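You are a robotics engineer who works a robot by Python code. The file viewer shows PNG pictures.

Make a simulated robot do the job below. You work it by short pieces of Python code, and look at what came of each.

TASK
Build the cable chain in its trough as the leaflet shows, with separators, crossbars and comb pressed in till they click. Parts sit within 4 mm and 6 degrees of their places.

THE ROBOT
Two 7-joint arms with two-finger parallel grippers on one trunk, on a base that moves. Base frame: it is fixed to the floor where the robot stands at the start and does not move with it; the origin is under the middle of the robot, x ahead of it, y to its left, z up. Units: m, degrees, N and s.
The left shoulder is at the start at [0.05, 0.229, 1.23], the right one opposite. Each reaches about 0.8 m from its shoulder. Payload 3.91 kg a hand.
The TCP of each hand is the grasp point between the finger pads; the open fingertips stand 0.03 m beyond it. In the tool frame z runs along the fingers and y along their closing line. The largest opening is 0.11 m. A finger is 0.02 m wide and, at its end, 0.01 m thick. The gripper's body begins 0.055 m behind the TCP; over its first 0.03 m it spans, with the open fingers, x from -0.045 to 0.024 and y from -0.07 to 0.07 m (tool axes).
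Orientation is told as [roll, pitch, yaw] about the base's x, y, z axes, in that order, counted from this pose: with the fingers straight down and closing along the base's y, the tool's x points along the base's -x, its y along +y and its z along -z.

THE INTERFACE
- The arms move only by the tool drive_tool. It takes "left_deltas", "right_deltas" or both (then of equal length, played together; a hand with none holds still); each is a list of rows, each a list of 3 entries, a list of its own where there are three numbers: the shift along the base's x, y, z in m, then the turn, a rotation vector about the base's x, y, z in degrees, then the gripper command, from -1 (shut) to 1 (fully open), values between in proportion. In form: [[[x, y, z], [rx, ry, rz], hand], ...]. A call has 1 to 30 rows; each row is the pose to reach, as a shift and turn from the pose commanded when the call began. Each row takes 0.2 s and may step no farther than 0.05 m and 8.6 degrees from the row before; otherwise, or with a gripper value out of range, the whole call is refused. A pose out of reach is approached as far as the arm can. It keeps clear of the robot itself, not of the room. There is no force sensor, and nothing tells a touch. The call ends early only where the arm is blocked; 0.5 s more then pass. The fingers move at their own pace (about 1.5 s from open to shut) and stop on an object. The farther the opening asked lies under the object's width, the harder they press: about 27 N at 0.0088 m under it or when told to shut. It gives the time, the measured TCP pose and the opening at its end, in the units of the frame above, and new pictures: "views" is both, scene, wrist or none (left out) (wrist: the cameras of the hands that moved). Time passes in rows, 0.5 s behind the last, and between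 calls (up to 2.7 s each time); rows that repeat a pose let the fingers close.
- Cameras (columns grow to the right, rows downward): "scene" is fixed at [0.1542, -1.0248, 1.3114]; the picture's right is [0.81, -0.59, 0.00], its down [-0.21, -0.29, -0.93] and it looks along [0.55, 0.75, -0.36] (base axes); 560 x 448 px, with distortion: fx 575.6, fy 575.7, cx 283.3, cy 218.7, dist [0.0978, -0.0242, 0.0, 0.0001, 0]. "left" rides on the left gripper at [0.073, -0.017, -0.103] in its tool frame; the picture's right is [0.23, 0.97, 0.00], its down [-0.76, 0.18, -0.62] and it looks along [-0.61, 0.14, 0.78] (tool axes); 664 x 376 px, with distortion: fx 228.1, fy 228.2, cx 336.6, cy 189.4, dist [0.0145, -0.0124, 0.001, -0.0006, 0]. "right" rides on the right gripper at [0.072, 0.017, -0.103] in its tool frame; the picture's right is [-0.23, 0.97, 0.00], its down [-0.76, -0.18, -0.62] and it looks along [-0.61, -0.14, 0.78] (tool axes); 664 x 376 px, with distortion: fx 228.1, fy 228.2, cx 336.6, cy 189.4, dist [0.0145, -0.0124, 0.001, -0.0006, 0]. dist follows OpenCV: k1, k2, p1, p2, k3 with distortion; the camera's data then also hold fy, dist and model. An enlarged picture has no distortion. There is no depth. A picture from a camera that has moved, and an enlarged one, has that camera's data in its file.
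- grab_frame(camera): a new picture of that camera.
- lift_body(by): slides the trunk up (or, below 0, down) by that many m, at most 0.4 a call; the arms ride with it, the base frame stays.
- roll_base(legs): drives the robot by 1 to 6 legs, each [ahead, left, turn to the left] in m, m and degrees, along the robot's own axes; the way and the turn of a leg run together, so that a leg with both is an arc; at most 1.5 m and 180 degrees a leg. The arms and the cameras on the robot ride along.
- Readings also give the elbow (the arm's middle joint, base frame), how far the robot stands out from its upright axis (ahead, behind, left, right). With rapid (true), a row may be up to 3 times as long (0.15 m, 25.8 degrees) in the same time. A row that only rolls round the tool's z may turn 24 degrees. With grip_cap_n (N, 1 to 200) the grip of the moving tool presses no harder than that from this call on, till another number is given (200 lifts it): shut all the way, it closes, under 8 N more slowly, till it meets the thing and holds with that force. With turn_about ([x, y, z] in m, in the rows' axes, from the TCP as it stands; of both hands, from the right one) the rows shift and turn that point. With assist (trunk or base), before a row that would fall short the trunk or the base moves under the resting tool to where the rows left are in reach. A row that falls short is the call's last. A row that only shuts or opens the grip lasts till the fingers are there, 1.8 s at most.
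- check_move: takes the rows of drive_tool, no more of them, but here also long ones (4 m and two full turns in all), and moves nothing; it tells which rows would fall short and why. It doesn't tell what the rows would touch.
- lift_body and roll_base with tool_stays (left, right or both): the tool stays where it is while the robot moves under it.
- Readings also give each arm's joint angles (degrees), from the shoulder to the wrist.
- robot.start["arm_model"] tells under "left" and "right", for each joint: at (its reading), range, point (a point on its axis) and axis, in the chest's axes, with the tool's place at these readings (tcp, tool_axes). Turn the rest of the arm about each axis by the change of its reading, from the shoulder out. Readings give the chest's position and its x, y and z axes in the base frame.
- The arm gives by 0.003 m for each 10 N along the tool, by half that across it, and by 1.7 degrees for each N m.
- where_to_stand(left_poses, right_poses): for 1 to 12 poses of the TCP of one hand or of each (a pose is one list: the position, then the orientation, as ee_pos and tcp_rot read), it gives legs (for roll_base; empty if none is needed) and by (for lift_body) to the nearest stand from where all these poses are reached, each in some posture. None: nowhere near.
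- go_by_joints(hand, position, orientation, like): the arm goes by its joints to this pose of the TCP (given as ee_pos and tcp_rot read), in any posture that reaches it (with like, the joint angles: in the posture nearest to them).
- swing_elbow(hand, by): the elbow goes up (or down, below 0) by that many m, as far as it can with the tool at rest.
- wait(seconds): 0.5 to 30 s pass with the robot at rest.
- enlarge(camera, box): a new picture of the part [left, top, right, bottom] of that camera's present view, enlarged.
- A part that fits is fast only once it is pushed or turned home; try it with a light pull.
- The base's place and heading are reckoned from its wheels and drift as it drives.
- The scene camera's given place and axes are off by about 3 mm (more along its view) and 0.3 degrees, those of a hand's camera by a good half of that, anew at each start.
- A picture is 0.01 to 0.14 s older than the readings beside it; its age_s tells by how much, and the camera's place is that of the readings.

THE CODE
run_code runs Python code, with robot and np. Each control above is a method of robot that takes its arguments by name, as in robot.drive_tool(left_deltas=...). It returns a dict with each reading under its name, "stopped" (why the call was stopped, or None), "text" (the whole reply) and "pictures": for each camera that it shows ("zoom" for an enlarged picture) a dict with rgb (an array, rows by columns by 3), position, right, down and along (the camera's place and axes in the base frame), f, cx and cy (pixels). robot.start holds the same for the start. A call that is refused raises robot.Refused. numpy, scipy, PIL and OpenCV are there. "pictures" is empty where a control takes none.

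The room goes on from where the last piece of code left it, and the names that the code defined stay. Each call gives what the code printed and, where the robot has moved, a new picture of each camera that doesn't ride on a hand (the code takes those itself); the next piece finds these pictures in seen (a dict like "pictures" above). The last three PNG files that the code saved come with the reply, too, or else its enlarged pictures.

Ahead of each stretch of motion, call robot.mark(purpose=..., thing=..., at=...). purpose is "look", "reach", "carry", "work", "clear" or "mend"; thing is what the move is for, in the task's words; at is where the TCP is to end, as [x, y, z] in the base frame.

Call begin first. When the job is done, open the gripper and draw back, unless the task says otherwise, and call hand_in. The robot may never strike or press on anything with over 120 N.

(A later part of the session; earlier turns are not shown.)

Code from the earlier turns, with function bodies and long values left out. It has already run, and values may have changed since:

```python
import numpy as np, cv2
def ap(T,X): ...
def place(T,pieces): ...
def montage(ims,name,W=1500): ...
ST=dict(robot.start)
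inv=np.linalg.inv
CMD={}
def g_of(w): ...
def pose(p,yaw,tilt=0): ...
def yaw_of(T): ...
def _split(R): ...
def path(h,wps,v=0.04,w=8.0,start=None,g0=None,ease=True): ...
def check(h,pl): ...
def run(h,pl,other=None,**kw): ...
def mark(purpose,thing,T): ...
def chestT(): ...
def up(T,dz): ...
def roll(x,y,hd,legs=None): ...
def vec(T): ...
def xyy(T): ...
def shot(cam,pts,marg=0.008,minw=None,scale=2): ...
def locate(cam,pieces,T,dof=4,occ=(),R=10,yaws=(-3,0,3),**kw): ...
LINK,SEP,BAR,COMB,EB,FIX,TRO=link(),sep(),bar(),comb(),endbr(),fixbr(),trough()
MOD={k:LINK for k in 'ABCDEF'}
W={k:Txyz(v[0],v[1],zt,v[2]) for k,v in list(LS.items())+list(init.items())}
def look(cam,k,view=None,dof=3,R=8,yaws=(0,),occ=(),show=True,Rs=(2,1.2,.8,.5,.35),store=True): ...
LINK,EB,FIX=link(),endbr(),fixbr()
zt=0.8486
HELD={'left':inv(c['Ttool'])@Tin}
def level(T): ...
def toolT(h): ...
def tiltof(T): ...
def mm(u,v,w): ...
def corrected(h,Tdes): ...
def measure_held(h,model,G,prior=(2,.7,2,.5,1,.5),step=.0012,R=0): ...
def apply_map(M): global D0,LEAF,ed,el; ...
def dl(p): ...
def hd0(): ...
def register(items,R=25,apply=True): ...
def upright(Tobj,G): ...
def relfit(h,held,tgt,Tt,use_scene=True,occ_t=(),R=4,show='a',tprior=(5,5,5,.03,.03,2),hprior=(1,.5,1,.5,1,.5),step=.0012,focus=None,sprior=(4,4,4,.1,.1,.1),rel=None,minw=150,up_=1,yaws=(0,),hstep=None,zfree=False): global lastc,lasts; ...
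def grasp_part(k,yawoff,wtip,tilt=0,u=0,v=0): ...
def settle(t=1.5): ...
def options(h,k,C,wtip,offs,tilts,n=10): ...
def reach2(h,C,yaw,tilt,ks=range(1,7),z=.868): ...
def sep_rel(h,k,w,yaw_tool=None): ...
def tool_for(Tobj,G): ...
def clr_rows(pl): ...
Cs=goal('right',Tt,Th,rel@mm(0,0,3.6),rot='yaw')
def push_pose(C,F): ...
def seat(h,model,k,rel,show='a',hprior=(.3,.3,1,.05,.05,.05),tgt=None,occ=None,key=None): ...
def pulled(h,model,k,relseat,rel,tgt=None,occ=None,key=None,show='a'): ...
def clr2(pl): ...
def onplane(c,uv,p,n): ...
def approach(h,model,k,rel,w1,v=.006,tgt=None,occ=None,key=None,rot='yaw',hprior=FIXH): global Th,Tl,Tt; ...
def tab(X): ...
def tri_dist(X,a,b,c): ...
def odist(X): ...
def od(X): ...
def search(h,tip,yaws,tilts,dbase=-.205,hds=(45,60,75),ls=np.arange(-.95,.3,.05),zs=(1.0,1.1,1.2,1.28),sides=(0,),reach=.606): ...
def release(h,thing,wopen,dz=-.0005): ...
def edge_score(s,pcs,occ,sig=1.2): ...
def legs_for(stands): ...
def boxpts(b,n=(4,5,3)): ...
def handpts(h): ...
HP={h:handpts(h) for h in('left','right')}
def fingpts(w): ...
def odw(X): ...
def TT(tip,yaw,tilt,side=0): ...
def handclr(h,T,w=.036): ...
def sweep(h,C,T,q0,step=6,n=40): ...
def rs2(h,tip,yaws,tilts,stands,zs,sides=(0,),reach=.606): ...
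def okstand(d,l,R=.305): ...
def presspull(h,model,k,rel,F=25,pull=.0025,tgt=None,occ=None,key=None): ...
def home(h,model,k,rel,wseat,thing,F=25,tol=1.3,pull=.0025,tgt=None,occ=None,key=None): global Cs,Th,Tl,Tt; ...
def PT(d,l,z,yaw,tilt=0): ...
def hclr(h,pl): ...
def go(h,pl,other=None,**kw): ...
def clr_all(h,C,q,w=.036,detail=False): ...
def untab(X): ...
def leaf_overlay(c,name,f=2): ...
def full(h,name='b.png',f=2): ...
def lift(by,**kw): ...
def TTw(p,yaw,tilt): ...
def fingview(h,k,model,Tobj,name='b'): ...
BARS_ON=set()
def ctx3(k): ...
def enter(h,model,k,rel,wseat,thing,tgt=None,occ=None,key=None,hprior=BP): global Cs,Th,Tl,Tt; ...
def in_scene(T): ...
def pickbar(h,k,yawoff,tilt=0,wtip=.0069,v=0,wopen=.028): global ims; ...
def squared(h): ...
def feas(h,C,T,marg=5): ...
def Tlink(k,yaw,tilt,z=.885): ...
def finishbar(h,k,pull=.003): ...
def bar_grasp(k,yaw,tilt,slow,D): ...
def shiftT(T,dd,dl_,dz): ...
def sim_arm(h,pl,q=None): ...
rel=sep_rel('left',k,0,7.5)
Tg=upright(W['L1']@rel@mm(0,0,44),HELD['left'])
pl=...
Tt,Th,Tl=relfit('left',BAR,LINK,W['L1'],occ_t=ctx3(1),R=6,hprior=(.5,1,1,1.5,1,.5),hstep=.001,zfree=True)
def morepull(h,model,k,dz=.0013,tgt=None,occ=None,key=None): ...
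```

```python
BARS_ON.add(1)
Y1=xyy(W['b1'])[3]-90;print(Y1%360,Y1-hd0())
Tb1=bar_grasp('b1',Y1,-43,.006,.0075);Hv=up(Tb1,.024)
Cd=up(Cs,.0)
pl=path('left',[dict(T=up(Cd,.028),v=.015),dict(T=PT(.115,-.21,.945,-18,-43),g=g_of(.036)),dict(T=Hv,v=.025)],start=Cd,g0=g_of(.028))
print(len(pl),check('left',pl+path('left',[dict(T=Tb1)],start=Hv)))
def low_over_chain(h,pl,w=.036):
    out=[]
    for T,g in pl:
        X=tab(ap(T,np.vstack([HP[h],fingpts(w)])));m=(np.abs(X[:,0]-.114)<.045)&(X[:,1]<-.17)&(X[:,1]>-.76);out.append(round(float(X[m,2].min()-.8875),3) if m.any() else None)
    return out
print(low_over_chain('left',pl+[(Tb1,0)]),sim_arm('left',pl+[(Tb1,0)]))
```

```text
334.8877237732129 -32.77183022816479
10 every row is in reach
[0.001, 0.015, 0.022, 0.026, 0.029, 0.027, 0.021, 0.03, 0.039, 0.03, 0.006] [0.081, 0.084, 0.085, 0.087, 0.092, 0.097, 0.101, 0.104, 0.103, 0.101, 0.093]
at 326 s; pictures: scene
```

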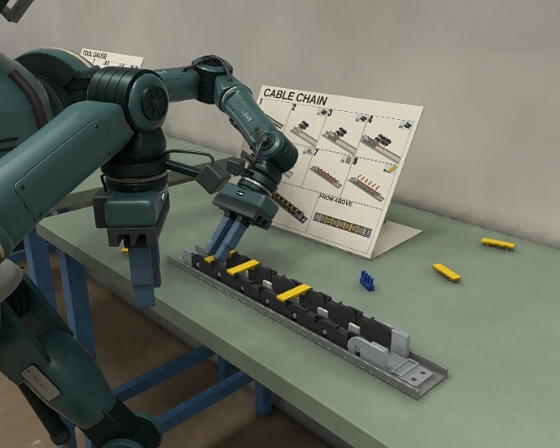

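```python
release('left','crossbar',.028,dz=0.)
mark('reach','crossbar',Tb1);go('left',pl);settle(1.2)
ims=[];T,c=look('left','b1',R=6,yaws=(-3,0,3),dof=4)
W['b1'][2,3]=(W['b1'][2,3]+zt)/2
def pickslant(h,k,yaw,tilt,slow,D=.0075,wopen=.028):
    global ims
    Tg_=bar_grasp(k,yaw,tilt,slow,D);Cc=corrected(h,Tg_);want=inv(Tg_)@level(W[k])
    mark('reach','crossbar',Cc);go(h,path(h,[dict(T=Cc,g=g_of(wopen),v=.01)]));settle(.5)
    T,c=look(h,k,R=3,yaws=(0,),dof=4,store=False);G=inv(toolT(h))@T;e=(toolT(h)[:3,:3]@(G[:3,3]-want[:3,3]))*1000;print('off',e)
    pl=[]
    if abs(e[2])>.9:
        Cc=up(Cc,e[2]/1000);G[:3,3]-=Cc[:3,:3].T@[0,0,e[2]/1000];pl=[(Cc,g_of(wopen))]*2
    run(h,pl+[(Cc,-1)])
    ims.append(measure_held(h,BAR,G,R=3,step=.001,prior=(2,1,1,1,1,1)));print('held',vec(HELD[h])[:3],'tilt',tiltof(toolT(h)@HELD[h]));montage(ims,'a')
    Tl=toolT(h);HELD[h]=inv(Tl)@level(Tl@HELD[h]);squared(h)
pickslant('left','b1',xyy(W['b1'])[3]-90,-43,.006)
```

```text
left t=327.2 pos [ 0.5976 -0.2254  0.9089] err [ 3.  -1.6  2.4] [ 0.04  0.23 -0.22] w 0.0277 q [94.8, 54.0, -111.8, 107.0, -46.3, 64.5, -89.6] elb [0.7608, 0.0791, 1.1396] chest 1.1307
left t=329.6 pos [ 0.5301 -0.0573  0.9064] err [ 0.8 -1.8  1.6] [ 0.27 -0.12 -0.06] w 0.0361 q [94.9, 69.3, -115.9, 133.5, -59.9, 79.3, -102.5] elb [0.7434, 0.1603, 1.1319] chest 1.1325
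b1 [ 0.5122 -0.0466  0.848  64.8006] moved [ 0.2  0.7 -0.6] [ 0.    0.   -0.09] [(323, 328, 0.059)]
left t=332.3 pos [ 0.5306 -0.0552  0.881 ] err [ 1.3 -1.6  1.8] [ 0.13 -0.06  0.15] w 0.0276 q [91.2, 68.3, -117.4, 131.8, -63.4, 76.8, -104.3] elb [0.7459, 0.1504, 1.125] chest 1.1325
b1 [ 0.5112 -0.0464  0.8486 64.7936] moved [-1.   0.2  0.2] [ 0.    0.   -0.01] [(326, 326, 0.061)]
off [-0.1641 -0.3258 -0.2085]
left t=333.4 pos [ 0.5305 -0.0552  0.8809] err [ 1.2 -1.6  1.7] [ 0.13 -0.06  0.15] w 0.0149 q [91.2, 68.3, -117.4, 131.8, -63.4, 76.8, -104.3] elb [0.7444, 0.1519, 1.1263] chest 1.1325
held [ 0.72  0.09 -0.32  0.93 -1.09  0.06] [(101, 101, 0.06)]
held [-8.2193  0.3503 37.0376] tilt [ 0.92 -1.09]
at 333 s; pictures: scene, a.png
```

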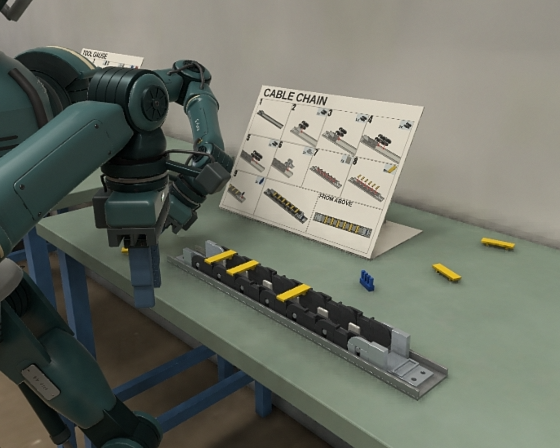

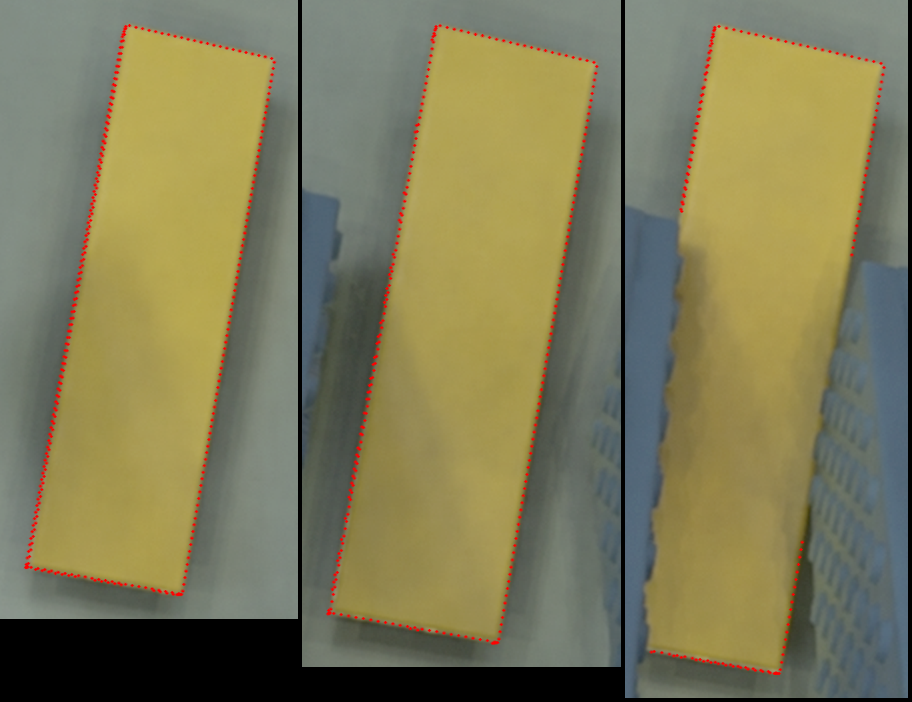

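```python
k=3;W['L3'][2,3]=.8515
rel=sep_rel('left',k,0,7.5)
Tg=upright(W['L3']@rel@mm(0,0,44),HELD['left']);C0=CMD['left'];print(Tg[:3,3],yaw_of(Tg)%360,_split(Tg[:3,:3]))
pl=path('left',[dict(T=shiftT(C0,.004,-.012,.042),v=.022),dict(T=PT(.11,-.23,.952,-20,-43)),dict(T=PT(.127,-.37,.952,-4,-43)),dict(T=up(Tg,.012),v=.025),dict(T=Tg,v=.02)])
print([(round(float(tab(ap(T@HELD['left'],np.zeros(3)))[0,1]),3),round(float(ap(T@HELD['left'],np.zeros(3))[2]-.8875),3)) for T,g in pl],sim_arm('left',pl))
mark('carry','crossbar',up(Tg,-.019))
go('left',pl);settle(1.3)
Tt,Th,Tl=relfit('left',BAR,LINK,W['L3'],occ_t=ctx3(3),R=6,hprior=(.5,1,1,1.5,1,.5),hstep=.001,zfree=True);print(vec(inv(Tt@rel)@Th).round(2))
```

```text
[ 0.6248 -0.3429  0.9282] 7.6729178124068085 (np.float64(7.6729178124068085), array([-0.    , 43.0274, -0.    ]))
[(-0.113, -0.027), (-0.119, -0.008), (-0.132, 0.008), (-0.164, 0.021), (-0.2, 0.03), (-0.238, 0.032), (-0.276, 0.032), (-0.315, 0.032), (-0.352, 0.032), (-0.382, 0.031), (-0.411, 0.027), (-0.422, 0.018), (-0.422, 0.008)] [0.096, 0.098, 0.097, 0.092, 0.088, 0.085, 0.087, 0.091, 0.097, 0.103, 0.109, 0.111, 0.109]
left t=336.5 pos [ 0.6256 -0.3459  0.9307] err [ 0.8 -3.   2.5] [-0.37  0.02  0.07] w 0.0149 q [92.5, 33.2, -105.9, 78.4, -40.3, 73.4, -93.0] elb [0.7418, -0.0353, 1.1386] chest 1.1314
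los -0.25 41.0
fit [(100, 100, 0.055), (162, 171, 0.11), (179, 182, 0.058), (350, 358, 0.087)] 
 hand only [  1.82  -0.82  45.05   0.42   2.38 179.81] 
 both      [  1.83  -0.8   45.1    0.14  -0.05 179.74]  slip [-0.11 -0.18  0.48 -0.22 -0.43 -0.25] 
 target [  0.6067  -0.3456   0.8517 -82.2258]
[-1.83  0.8  45.1  -0.03 -0.09 -0.26]
at 338 s; pictures: scene, a.png
```

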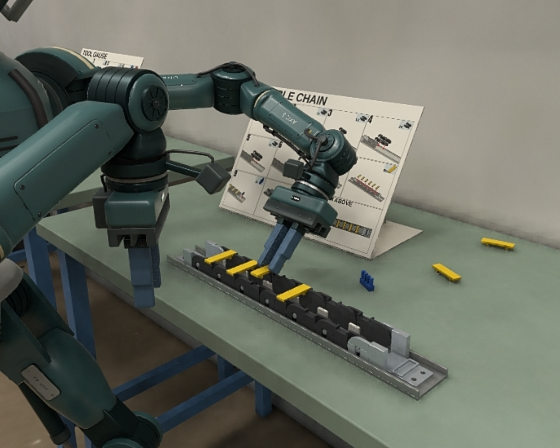

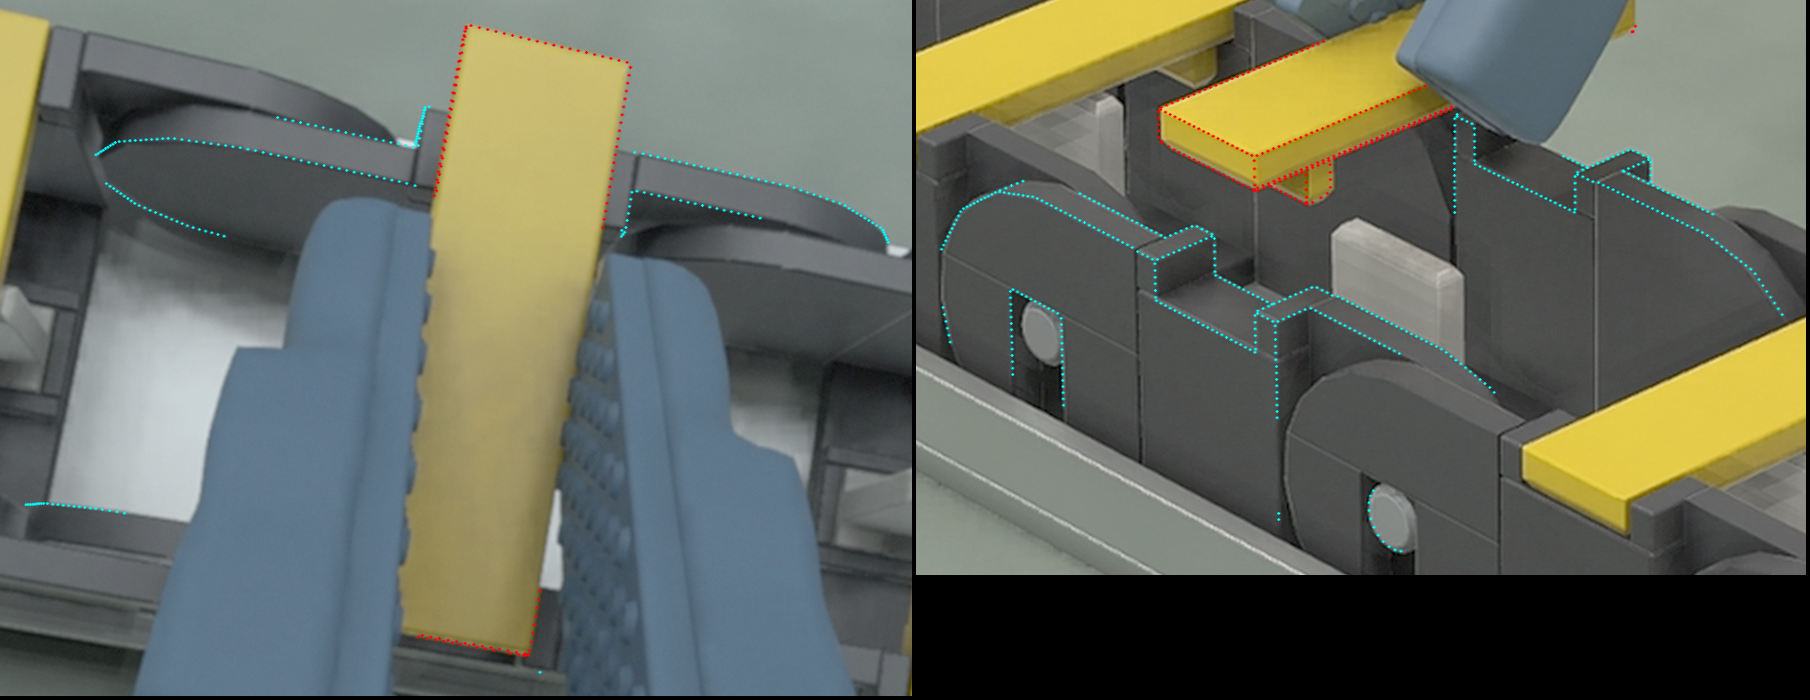

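```python
finishbar('left',3,pull=.0035)
```

```text
step [  0.6   2.  -12.8]
left t=338.8 pos [ 0.6269 -0.3425  0.9167] err [ 1.5 -1.7  1.3] [-0.37  0.02 -0.19] w 0.0149 q [91.1, 33.2, -106.0, 78.0, -40.9, 72.8, -94.0] elb [0.7455, -0.0356, 1.1337] chest 1.1314
los -0.75 42.2
fit [(126, 126, 0.043), (260, 264, 0.096), (215, 221, 0.041), (388, 398, 0.09)] 
 hand only [  0.59   0.45  33.13   0.47  -0.6  179.62] 
 both      [  0.62   0.3   32.74  -0.11  -0.26 179.79]  slip [-0.07  0.16 -0.32 -0.05  0.13  0.14] 
 target [  0.607   -0.3453   0.8523 -82.2307]
  REL [-0.62 -0.3  32.74 -0.17  0.07 -0.21] tilt [0.09 0.13]
step [-0.4  0.7 -7.9]
left t=340.6 pos [ 0.6269 -0.3431  0.91  ] err [ 1.9 -2.9  4. ] [-0.53  0.1   0.03] w 0.0149 q [90.2, 33.4, -106.1, 78.1, -41.2, 71.8, -94.1] elb [0.7431, -0.034, 1.13] chest 1.1315
los -0.25 45.4
fit [(75, 78, 0.012), (266, 273, 0.09), (154, 155, 0.054), (340, 348, 0.09)] 
 hand only [   0.12    0.42   26.23    0.37    0.39 -179.75] 
 both      [   0.15    0.17   25.65    1.     -0.28 -179.78]  slip [-0.08  0.01  0.07  0.16  0.4  -0.06] 
 target [  0.6065  -0.3465   0.8518 -82.1299]
  REL [-0.15 -0.17 25.65  0.18  0.64  0.22] tilt [0.1  0.13]
left t=342.6 pos [ 0.6258 -0.3419  0.9121] err [ 0.8 -1.7  1.1] [-0.21 -0.06 -0.04] w 0.0149 q [91.6, 33.5, -107.5, 78.7, -40.2, 71.3, -94.2] elb [0.7423, -0.0341, 1.1339] chest 1.1315
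los -0.25 42.4
fit [(67, 67, 0.027), (257, 271, 0.086), (109, 109, 0.038), (315, 323, 0.073)] 
 hand only [  -0.03    0.09   25.43   -0.69    0.58 -179.72] 
 both      [  -0.09   -0.07   25.07   -0.47    0.02 -179.68]  slip [ 0.04 -0.06  0.16 -0.    0.01  0.  ] 
 target [  0.6061  -0.3456   0.8549 -82.253 ]
  REL [ 0.09  0.07 25.07 -0.01 -0.3   0.32] link lifted 3.2 [ 0.19 -0.41]
  link moved in scene frame [0.   0.   3.03]
at 343 s; pictures: scene, a.png, b.png
```

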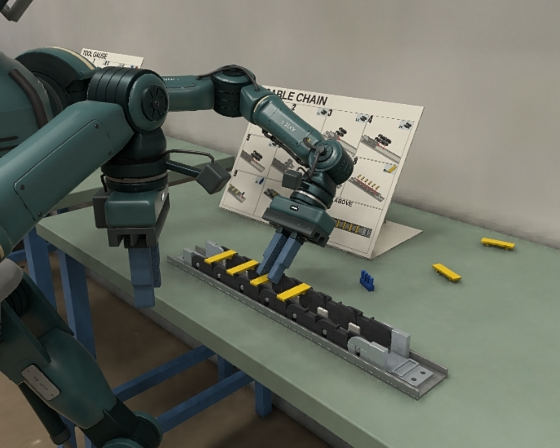

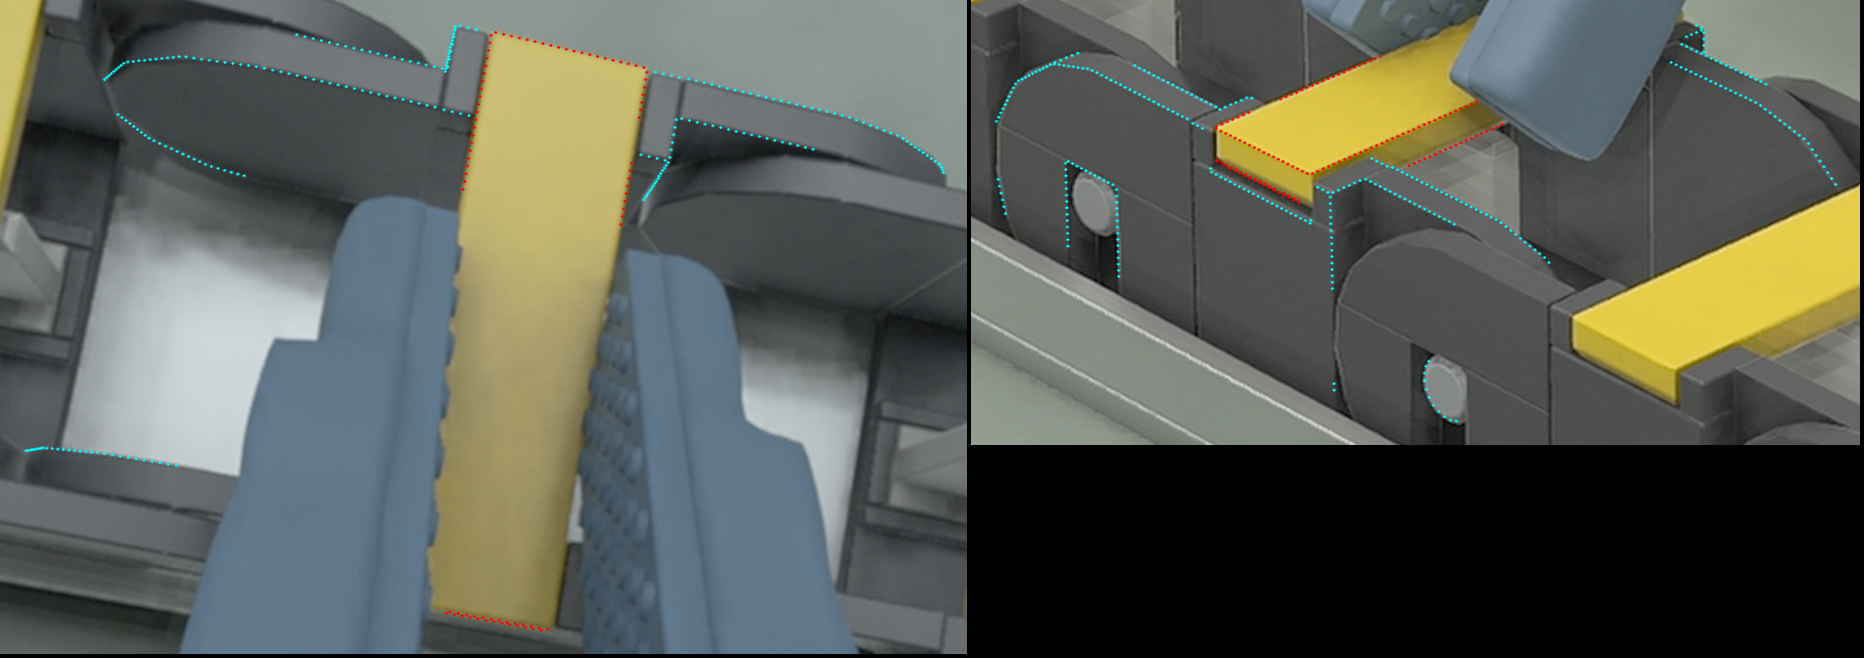

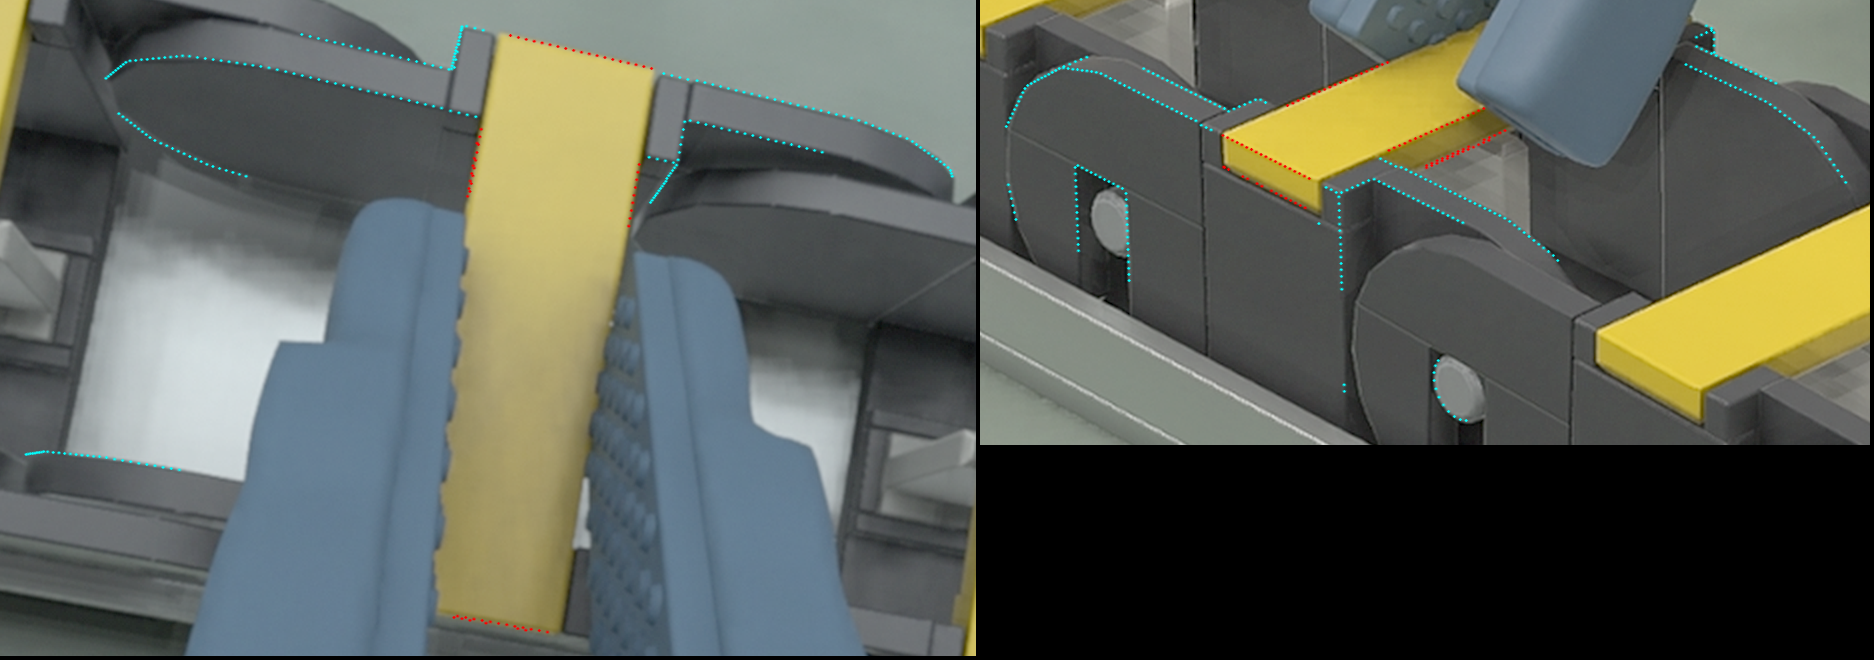

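```python
BARS_ON.add(3)
Cd=up(Cs,-.0005);Cn=chestT()
pr=ap(Cn,np.array([.42,.15,0]));pr[2]=1.02
Trl=pose(pr,7.7,-5)
pl=path('left',[dict(T=up(Cd,.03),v=.015),dict(T=Trl)],start=Cd,g0=g_of(.028))
print(check('left',pl),tab(pr))
release('left','crossbar',.028)
mark('clear','crossbar',Trl);go('left',pl)
mark('reach','crossbar',grasp_part('b5',270,.007,17))
lift(.085)
for h in CMD: CMD[h]=up(CMD[h],.085)
lg=legs_for([(-.265,-.19,-5),(-.207,-.285,48)]);print(lg)
r=roll(0,0,0,legs=lg);settle(1.0)
P15=full('right');Cn=chestT();print(dl(Cn[:3,3]),np.degrees(np.arctan2(Cn[1,0],Cn[0,0]))-hd0())
```

```text
every row is in reach [[ 0.1593 -0.3486  1.02  ]]
left t=343.4 pos [ 0.6265 -0.3418  0.9098] err [ 1.5 -1.6  2.8] [ 0.11 -0.21  0.09] w 0.0277 q [91.3, 33.2, -107.7, 78.3, -40.5, 71.3, -94.1] elb [0.7437, -0.034, 1.1338] chest 1.1315
left t=345.8 pos [ 0.6427 -0.2696  1.0226] err [ 2.6 -2.9  2.6] [-0.27 -0.24  0.13] w 0.0277 q [122.4, 39.0, -115.9, 106.6, -62.8, 77.4, -65.8] elb [0.7297, 0.0241, 1.2605] chest 1.1305
None chest [0.2456, -0.0578, 1.2171]
left cmd+dz [ 0.6401 -0.2667  1.105 ] read [ 0.6423 -0.269   1.1059]
right cmd+dz [ 0.364  -0.4645  1.1079] read [ 0.3631 -0.4655  1.1071]
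[[-0.0024175744457757683, -0.12191846283584634, 50.15192260152085], [0.019846664263393144, -0.1136557804132084, 53.0]]
time: 352.5
left_ee_pos: [0.3729, 0.1832, 1.1068]
left_tcp_rot: [-0.3, 4.8, 112.9]
left_gripper_width: 0.0277
left_joint angles: [122.6, 38.9, -116.4, 106.6, -62.6, 76.9, -66.0]
left_elbow: [0.0698, 0.1929, 1.3477]
right_ee_pos: [0.6365, -0.035, 1.1063]
right_tcp_rot: [0.2, 0.1, -107.4]
right_gripper_width: 0.036
right_joint angles: [77.8, 46.7, -59.3, 119.5, -86.8, 113.2, 56.2]
right_elbow: [0.7938, -0.2609, 1.1797]
trunk travel left (down, up): [-0.437, 0.066]
robot x, y, heading: [0.2716, -0.258, 57.8]
stands out: [0.488, 0.295, 0.479, 0.512]
chest position: [0.2712, -0.2541, 1.2164]
chest axes: [[0.5349, 0.8449, 0.0002], [-0.8449, 0.5349, 0.0], [-0.0001, -0.0002, 1.0]]
[-0.2044 -0.2868] 50.018655662545754
at 354 s; pictures: scene, b.png
```

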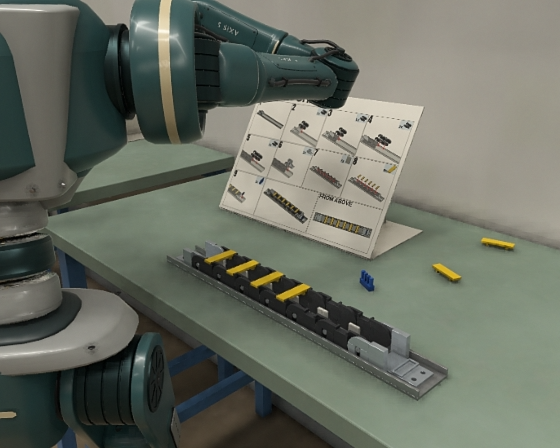

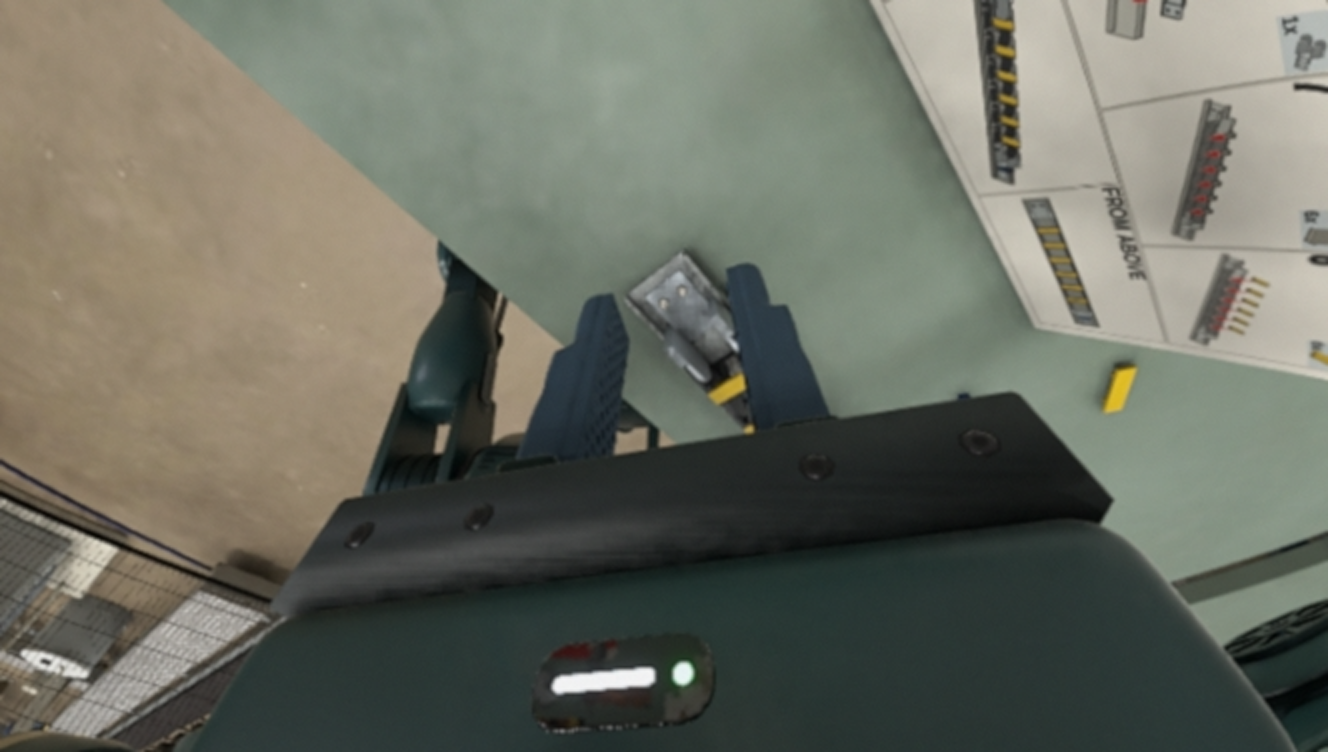

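```python
W['B1']=W['L1']@mm(0,0,25);MOD['B1']=BAR
M=register([('right','tr'),('right','b4'),('right','B1')],R=25,apply=False)
```

```text
right tr [-0.   2.9  0. ] 0.5 [(406, 429, 0.175)]
right b4 [ 2.5  5.8 -0. ] 0.5 [(0, 0, None)]
right B1 [ 0.6  2.3 -0. ] 0.79 [(97, 104, 0.049)]
shift [0.994  3.6755 0.5579] res [-0.1 -0.3  0.2  0.  -0.1  0.3 -0.2 -0.2  0.9]
at 354 s; pictures: a.png
```

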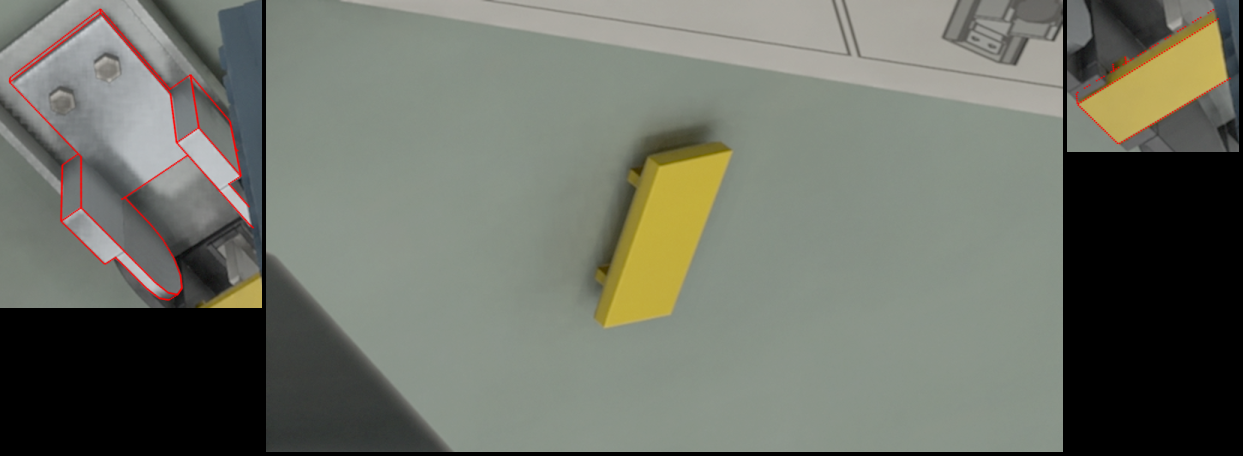

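```python
apply_map(M)
c=shot('right',place(W['b4'],BAR),.02);c['occ']=[]
T,info,c=locate(c,BAR,W['b4'],3,R=12,yaws=(-2,0,2));print(info,((T-W['b4'])[:3,3]*1000).round(1),vec(inv(W['b4'])@T)[5])
Cn=chestT();print(dl(Cn[:3,3]),np.degrees(np.arctan2(Cn[1,0],Cn[0,0]))-hd0(),hd0())
options('right','b4',Cn,.007,(270,),(0,-17,17));options('right','b4',Cn,.007,(90,),(0,-17,17));options('right','b5',Cn,.007,(270,),(12,17,22));options('right','b5',Cn,.03,(270,),(12,17,22))
for y,t in((188.2,17),(188.2,22),(8.2,-17),(8.2,-22)): reach2('right',Cn,y,t,(5,6),z=.885);reach2('right',Cn,y,t,(5,6),z=.915)
```

```text
[(219, 225, 0.044)] [-0.5 -1.3  0. ] -0.030937337782225263
[-0.205  -0.2863] 49.46077312355587 8.217436540367554
b4 270 0 yaw 257 leaf [0.027 0.027] wall 0.187  j7[-53,-45] elbz[1.25,1.31] j4 90;
b4 270 -17 yaw 257 leaf [0.072 0.072] wall 0.201  j7[-84,-60] elbz[1.13,1.29] j4 87;
b4 270 17 yaw 257 leaf [0.000 0.000] wall 0.172  j7[-34,-31] elbz[1.26,1.30] j4 89;
b4 90 0 -
b4 90 -17 yaw 77 leaf [0.040 0.040] wall 0.174  j7[85,147] elbz[1.20,1.31] j4 89;
b4 90 17 yaw 77 leaf [0.106 0.106] wall 0.197  j7[42,118] elbz[1.08,1.32] j4 87;
b5 270 12 yaw 292 leaf [0.030 0.036] wall 0.012  j7[-103,-100] elbz[1.13,1.18] j4 25;
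b5 270 17 yaw 292 leaf [0.024 0.025] wall 0.014  j7[-96,-92] elbz[1.12,1.17] j4 32;
b5 270 22 yaw 292 leaf [0.007 0.011] wall 0.016  j7[-87,-86] elbz[1.17,1.19] j4 37;
b5 270 12 yaw 292 leaf [0.036 0.041] wall 0.012  j7[-100,-98] elbz[1.14,1.20] j4 31;
b5 270 17 yaw 292 leaf [0.024 0.026] wall 0.014  j7[-93,-91] elbz[1.20,1.21] j4 36;
b5 270 22 yaw 292 leaf [0.014 0.016] wall 0.016  j7[-85,-85] elbz[1.18,1.20] j4 41;
right 188.2 17 5:4 j2[128,132] j6[17,39] j7[35,41] | 6:4 j2[129,140] j6[16,47] j7[2,24]
right 188.2 17 5:6 j2[136,143] j6[11,60] j7[-100,37] | 6:4 j2[136,143] j6[21,44] j7[-1,19]
right 188.2 22 5:5 j2[130,144] j6[11,78] j7[-87,38] | 6:6 j2[126,142] j6[17,62] j7[-77,24]
right 188.2 22 5:6 j2[134,143] j6[17,75] j7[-7,37] | 6:3 j2[133,142] j6[22,54] j7[-20,19]
right 8.2 -17 5:8 j2[128,143] j6[5,67] j7[-144,169] | 6:4 j2[130,143] j6[28,52] j7[-161,70]
right 8.2 -17 5:7 j2[136,143] j6[9,59] j7[-168,168] | 6:6 j2[134,144] j6[15,44] j7[-162,120]
right 8.2 -22 5:6 j2[129,143] j6[12,78] j7[-142,169] | 6:5 j2[127,142] j6[19,62] j7[-155,169]
right 8.2 -22 5:7 j2[135,144] j6[16,75] j7[-143,168] | 6:7 j2[133,144] j6[20,59] j7[-169,168]
at 354 s; pictures: 1099_zoom.png
```

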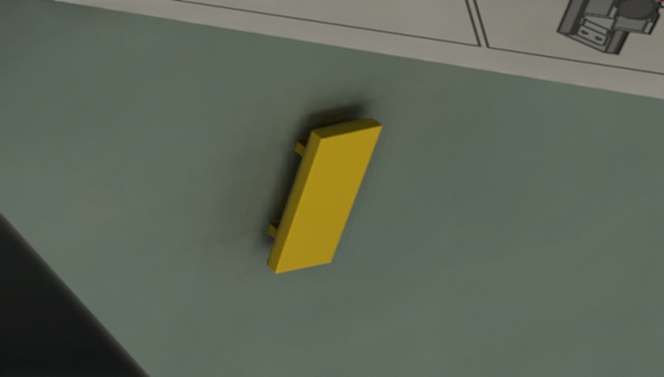

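```python
Y4=xyy(W['b4'])[3]+270
Tb4=bar_grasp('b4',Y4,-17,.0096,.0063);Hv=up(Tb4,.022)
pl=path('right',[dict(T=PT(.28,-.35,1.03,247,-8)),dict(T=PT(.37,-.55,.945,249,-16)),dict(T=Hv,g=g_of(.034),v=.03)])
print(len(pl),hclr('right',pl),min(sim_arm('right',pl)))
mark('reach','crossbar',Tb4);go('right',pl);settle(1.3)
ims=[];T,c=look('right','b4',R=6,yaws=(-3,0,3),dof=4)
W['b4'][2,3]=(W['b4'][2,3]+zt)/2
Tg_=bar_grasp('b4',xyy(W['b4'])[3]+270,-17,.0096,.0063);Cc=corrected('right',Tg_);want=inv(Tg_)@level(W['b4'])
mark('reach','crossbar',Cc);go('right',path('right',[dict(T=Cc,g=g_of(.028),v=.01)]));settle(.5)
T,c=look('right','b4',R=3,yaws=(0,),dof=4,store=False);G=inv(toolT('right'))@T;e=(toolT('right')[:3,:3]@(G[:3,3]-want[:3,3]))*1000;print('off',e)
ims.append(fingview('right','b4',BAR,T));montage(ims,'a')
```

```text
16 0.061 0.13
right t=357.2 pos [ 0.9103 -0.4592  0.9076] err [0.1 2.2 0.8] [-0.08  0.12  0.03] w 0.0339 q [80.7, 121.2, -110.8, 89.8, -67.1, 52.4, -63.2] elb [0.6498, -0.6022, 1.2328] chest 1.2169
b4 [  0.911   -0.4511   0.8485 -12.5808] moved [-1.2  1.7 -0.1] [ 0.    0.   -0.08] [(250, 250, 0.029)]
right t=359.8 pos [ 0.9087 -0.4614  0.8849] err [-1.7  1.7  2. ] [0.14 0.17 0.01] w 0.0281 q [82.1, 119.3, -116.0, 87.6, -65.6, 48.8, -65.3] elb [0.657, -0.5979, 1.2263] chest 1.2169
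b4 [  0.9109  -0.4512   0.8469 -12.5544] moved [-0.  -0.2 -1.6] [0.   0.   0.03] [(289, 293, 0.055)]
off [0.3715 0.6047 0.3281]
[(124, 130, 0.089)]
at 360 s; pictures: scene, a.png
```

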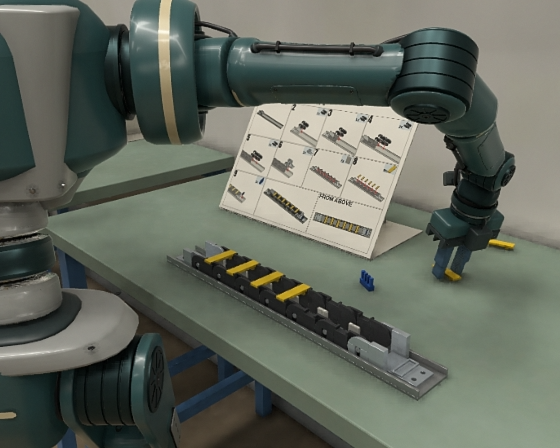

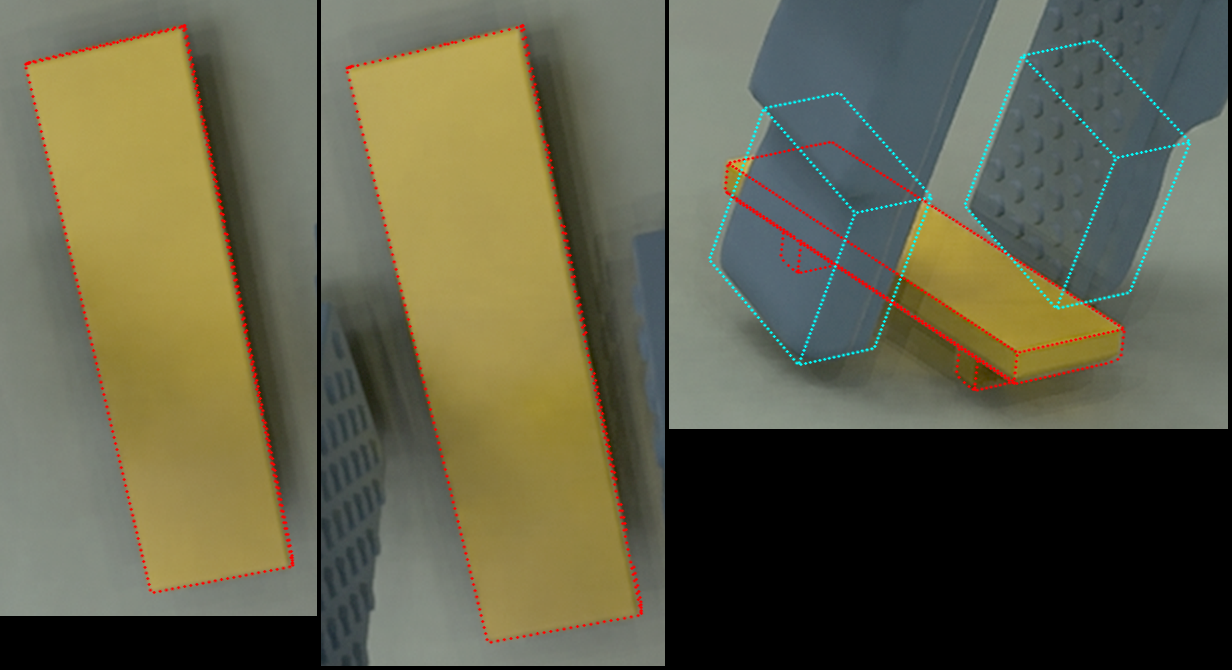

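```python
h='right';run(h,[(Cc,-1)])
ims=[measure_held(h,BAR,G,R=3,step=.001,prior=(2,1,1,1,1,1))];print('held',vec(HELD[h])[:3],'tilt',tiltof(toolT(h)@HELD[h]));montage(ims,'a')
Tl=toolT(h);HELD[h]=inv(Tl)@level(Tl@HELD[h]);squared(h)
k=5;W['L5']=W['L4']@mm(59.6,0,0);W['L5'][2,3]=.8525
rel=sep_rel(h,k,0,8.2)
Tg=upright(W['L5']@rel@mm(0,0,44),HELD[h]);C0=CMD[h];print(Tg[:3,3],yaw_of(Tg)%360,_split(Tg[:3,:3]))
pl=path(h,[dict(T=shiftT(C0,-.015,0,.035),v=.022),dict(T=PT(.27,-.58,.955,305,-17)),dict(T=PT(.15,-.55,.955,352,-17)),dict(T=up(Tg,.01),v=.025),dict(T=Tg,v=.02)])
print(len(pl),check(h,pl));print([(round(float(tab(ap(T@HELD[h],np.zeros(3)))[0,0]),3),round(float(ap(T@HELD[h],np.zeros(3))[2]-.8875),3)) for T,g in pl])
```

```text
right t=361.1 pos [ 0.9087 -0.4614  0.8851] err [-1.7  1.7  2.2] [-0.06  0.21  0.01] w 0.015 q [82.1, 119.3, -116.0, 87.7, -65.6, 48.8, -65.2] elb [0.657, -0.5979, 1.2263] chest 1.2169
held [-0.78  0.02 -0.17 -0.21  1.9   0.07] [(100, 101, 0.022)]
held [-1.4526 -0.5446 37.2534] tilt [-0.22  1.9 ]
[ 0.6331 -0.4586  0.9325] 7.9411979139331095 (np.float64(7.9411979139331095), array([ 0.    , 17.0265,  0.    ]))
19 every row is in reach
[(0.396, -0.027), (0.387, -0.008), (0.376, 0.001), (0.362, 0.009), (0.347, 0.016), (0.332, 0.021), (0.317, 0.025), (0.303, 0.028), (0.288, 0.03), (0.273, 0.031), (0.254, 0.031), (0.236, 0.031), (0.216, 0.031), (0.196, 0.031), (0.176, 0.031), (0.155, 0.031), (0.133, 0.03), (0.114, 0.019), (0.114, 0.009)]
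at 361 s; pictures: scene, a.png
```

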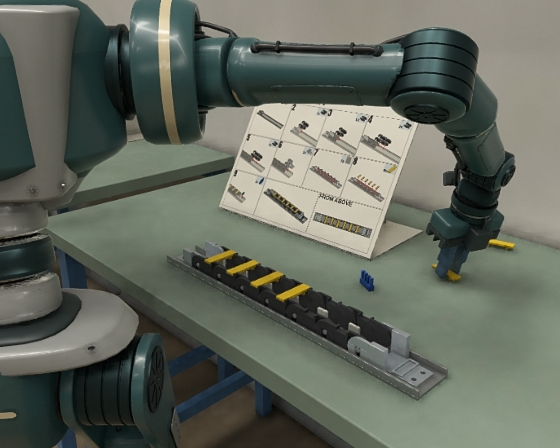

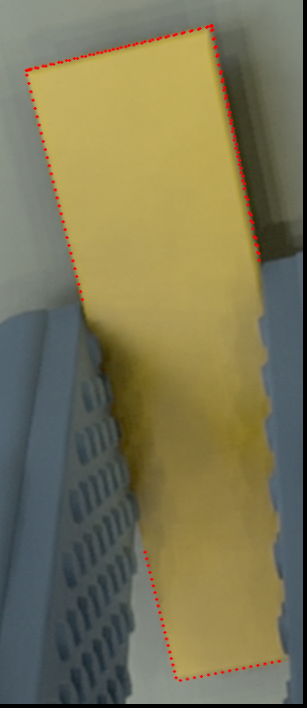

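```python
mark('carry','crossbar',up(Tg,-.019))
go(h,pl);settle(1.3)
Tt,Th,Tl=relfit(h,BAR,LINK,W['L5'],occ_t=ctx3(5),R=7,hprior=(.5,1,1,1.5,1,.5),hstep=.001,zfree=True);print(vec(inv(Tt@rel)@Th).round(2))
```

```text
right t=365.4 pos [ 0.6347 -0.4567  0.9328] err [1.6 1.9 0.3] [-0.01  0.07 -0.24] w 0.015 q [54.4, 140.2, -110.1, 139.4, -89.9, 53.5, -139.9] elb [0.5742, -0.6052, 1.345] chest 1.2184
los 0.25 40.3
fit [(110, 110, 0.039), (228, 235, 0.058), (141, 141, 0.072), (340, 364, 0.08)] 
 hand only [  -3.01   -1.19   44.48    2.95    0.5  -179.76] 
 both      [  -3.41   -1.21   44.95   -0.25    0.48 -179.79]  slip [ 0.38 -0.03  0.11 -0.43 -0.24  0.15] 
 target [  0.6244  -0.4618   0.8519 -82.3174]
[ 3.41  1.21 44.95 -0.31 -0.16  0.21]
at 367 s; pictures: scene, a.png
```

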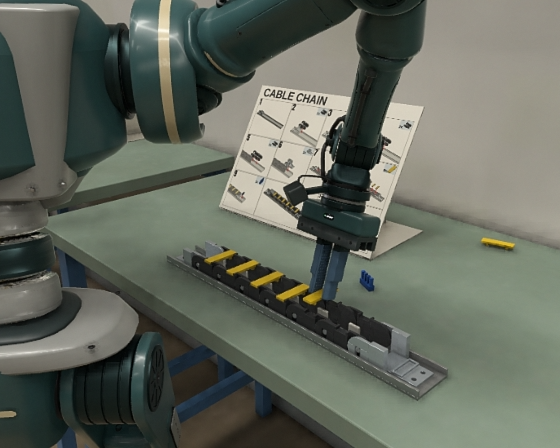

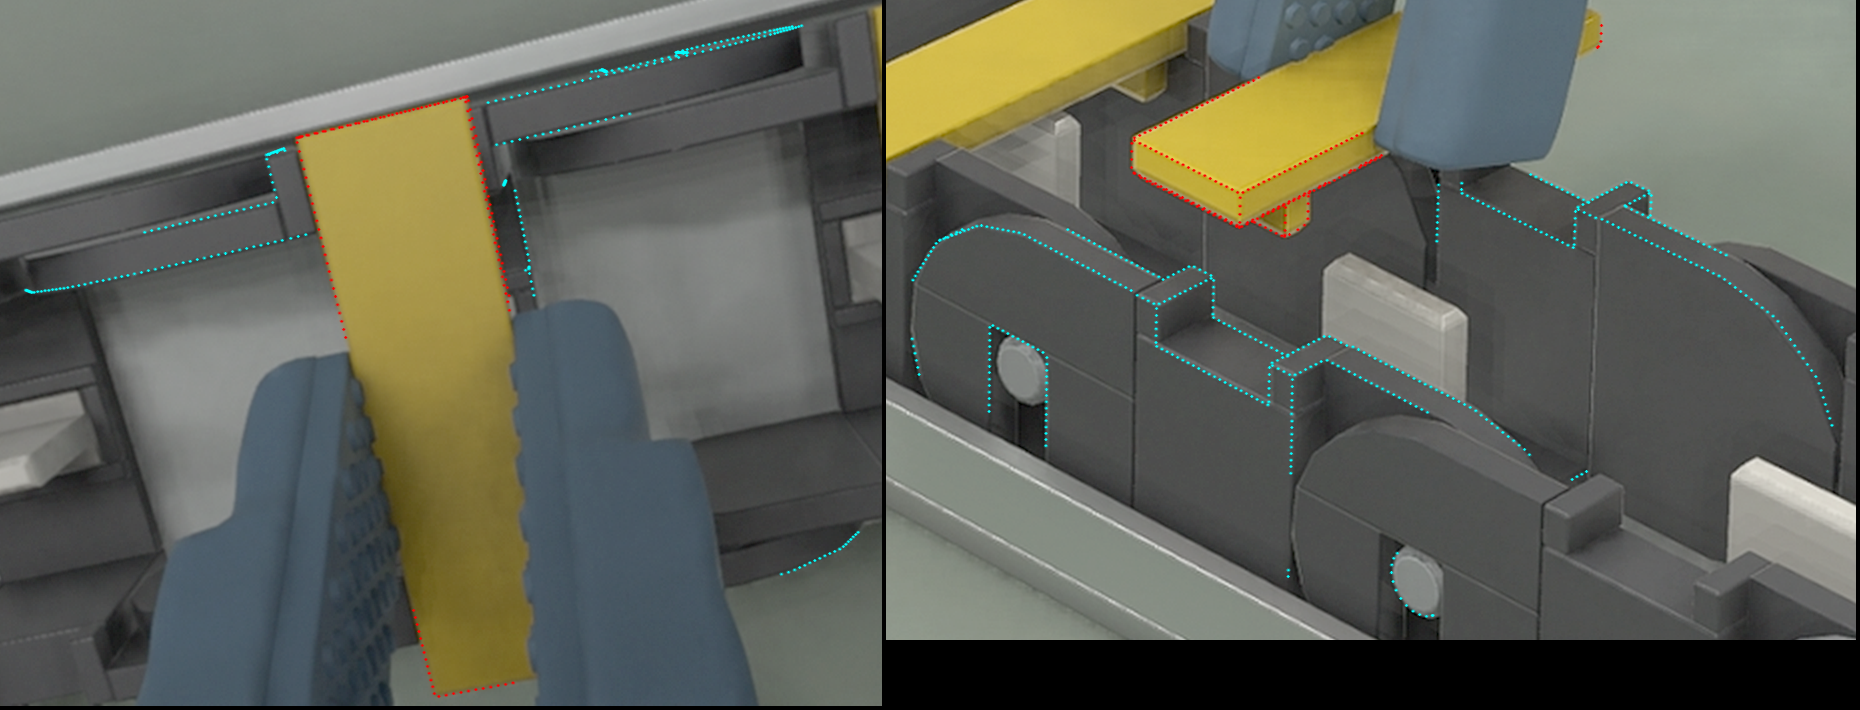

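```python
finishbar('right',5,pull=.0028)
```

```text
step [  1.7  -3.2 -12.7]
right t=367.8 pos [ 0.6346 -0.459   0.9217] err [-0.1  2.8  1.8] [-0.01  0.07 -0.04] w 0.015 q [50.9, 137.0, -111.3, 138.0, -90.7, 48.5, -139.0] elb [0.5907, -0.6001, 1.3475] chest 1.2183
los 0.5 38.5
fit [(167, 167, 0.038), (355, 365, 0.058), (217, 220, 0.059), (390, 408, 0.084)] 
 hand only [  -0.92   -0.81   32.51    0.42    0.93 -179.84] 
 both      [  -0.96   -0.86   32.84    0.01    0.39 -179.88]  slip [-0.06  0.05  0.04  0.11  0.17 -0.11] 
 target [  0.6243  -0.4615   0.8526 -82.3404]
  REL [ 0.96  0.86 32.84 -0.25  0.    0.11] tilt [0.03 0.09]
step [ 1.  -0.8 -8. ]
right t=369.6 pos [ 0.6356 -0.4603  0.913 ] err [-0.1  2.3  2.6] [-0.1   0.06  0.21] w 0.015 q [51.2, 135.5, -112.8, 137.1, -91.9, 47.4, -138.2] elb [0.6024, -0.5977, 1.3428] chest 1.2185
los 0.25 45.5
fit [(99, 99, 0.033), (363, 377, 0.069), (82, 82, 0.025), (356, 364, 0.086)] 
 hand only [  -0.12    0.04   25.11    0.06    0.44 -179.98] 
 both      [ -0.06  -0.1   25.22   0.04   0.01 179.83]  slip [ 0.04  0.08  0.08  0.26 -0.06 -0.04] 
 target [  0.6256  -0.4629   0.8532 -82.1852]
  REL [ 0.06  0.1  25.22  0.01 -0.03 -0.17] tilt [0.03 0.09]
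right t=371.7 pos [ 0.6362 -0.4623  0.9148] err [0.5 0.3 0.1] [-0.01  0.07  0.08] w 0.015 q [50.7, 135.9, -112.1, 137.2, -91.2, 47.5, -138.8] elb [0.598, -0.6014, 1.3407] chest 1.2182
los 0.25 48.3
fit [(99, 99, 0.028), (374, 378, 0.064), (83, 83, 0.027), (341, 352, 0.098)] 
 hand only [  -0.07    0.11   24.76   -0.17    0.47 -179.85] 
 both      [  0.01   0.09  24.81  -0.31   0.43 179.85]  slip [ 0.03  0.06  0.   -0.02  0.   -0.01] 
 target [  0.6246  -0.4623   0.8551 -82.1293]
  REL [-0.01 -0.09 24.81  0.28  0.2  -0.15] link lifted 2.0 [0.47 0.33]
  link moved in scene frame [0.   0.   2.37]
at 372 s; pictures: scene, a.png, b.png
```

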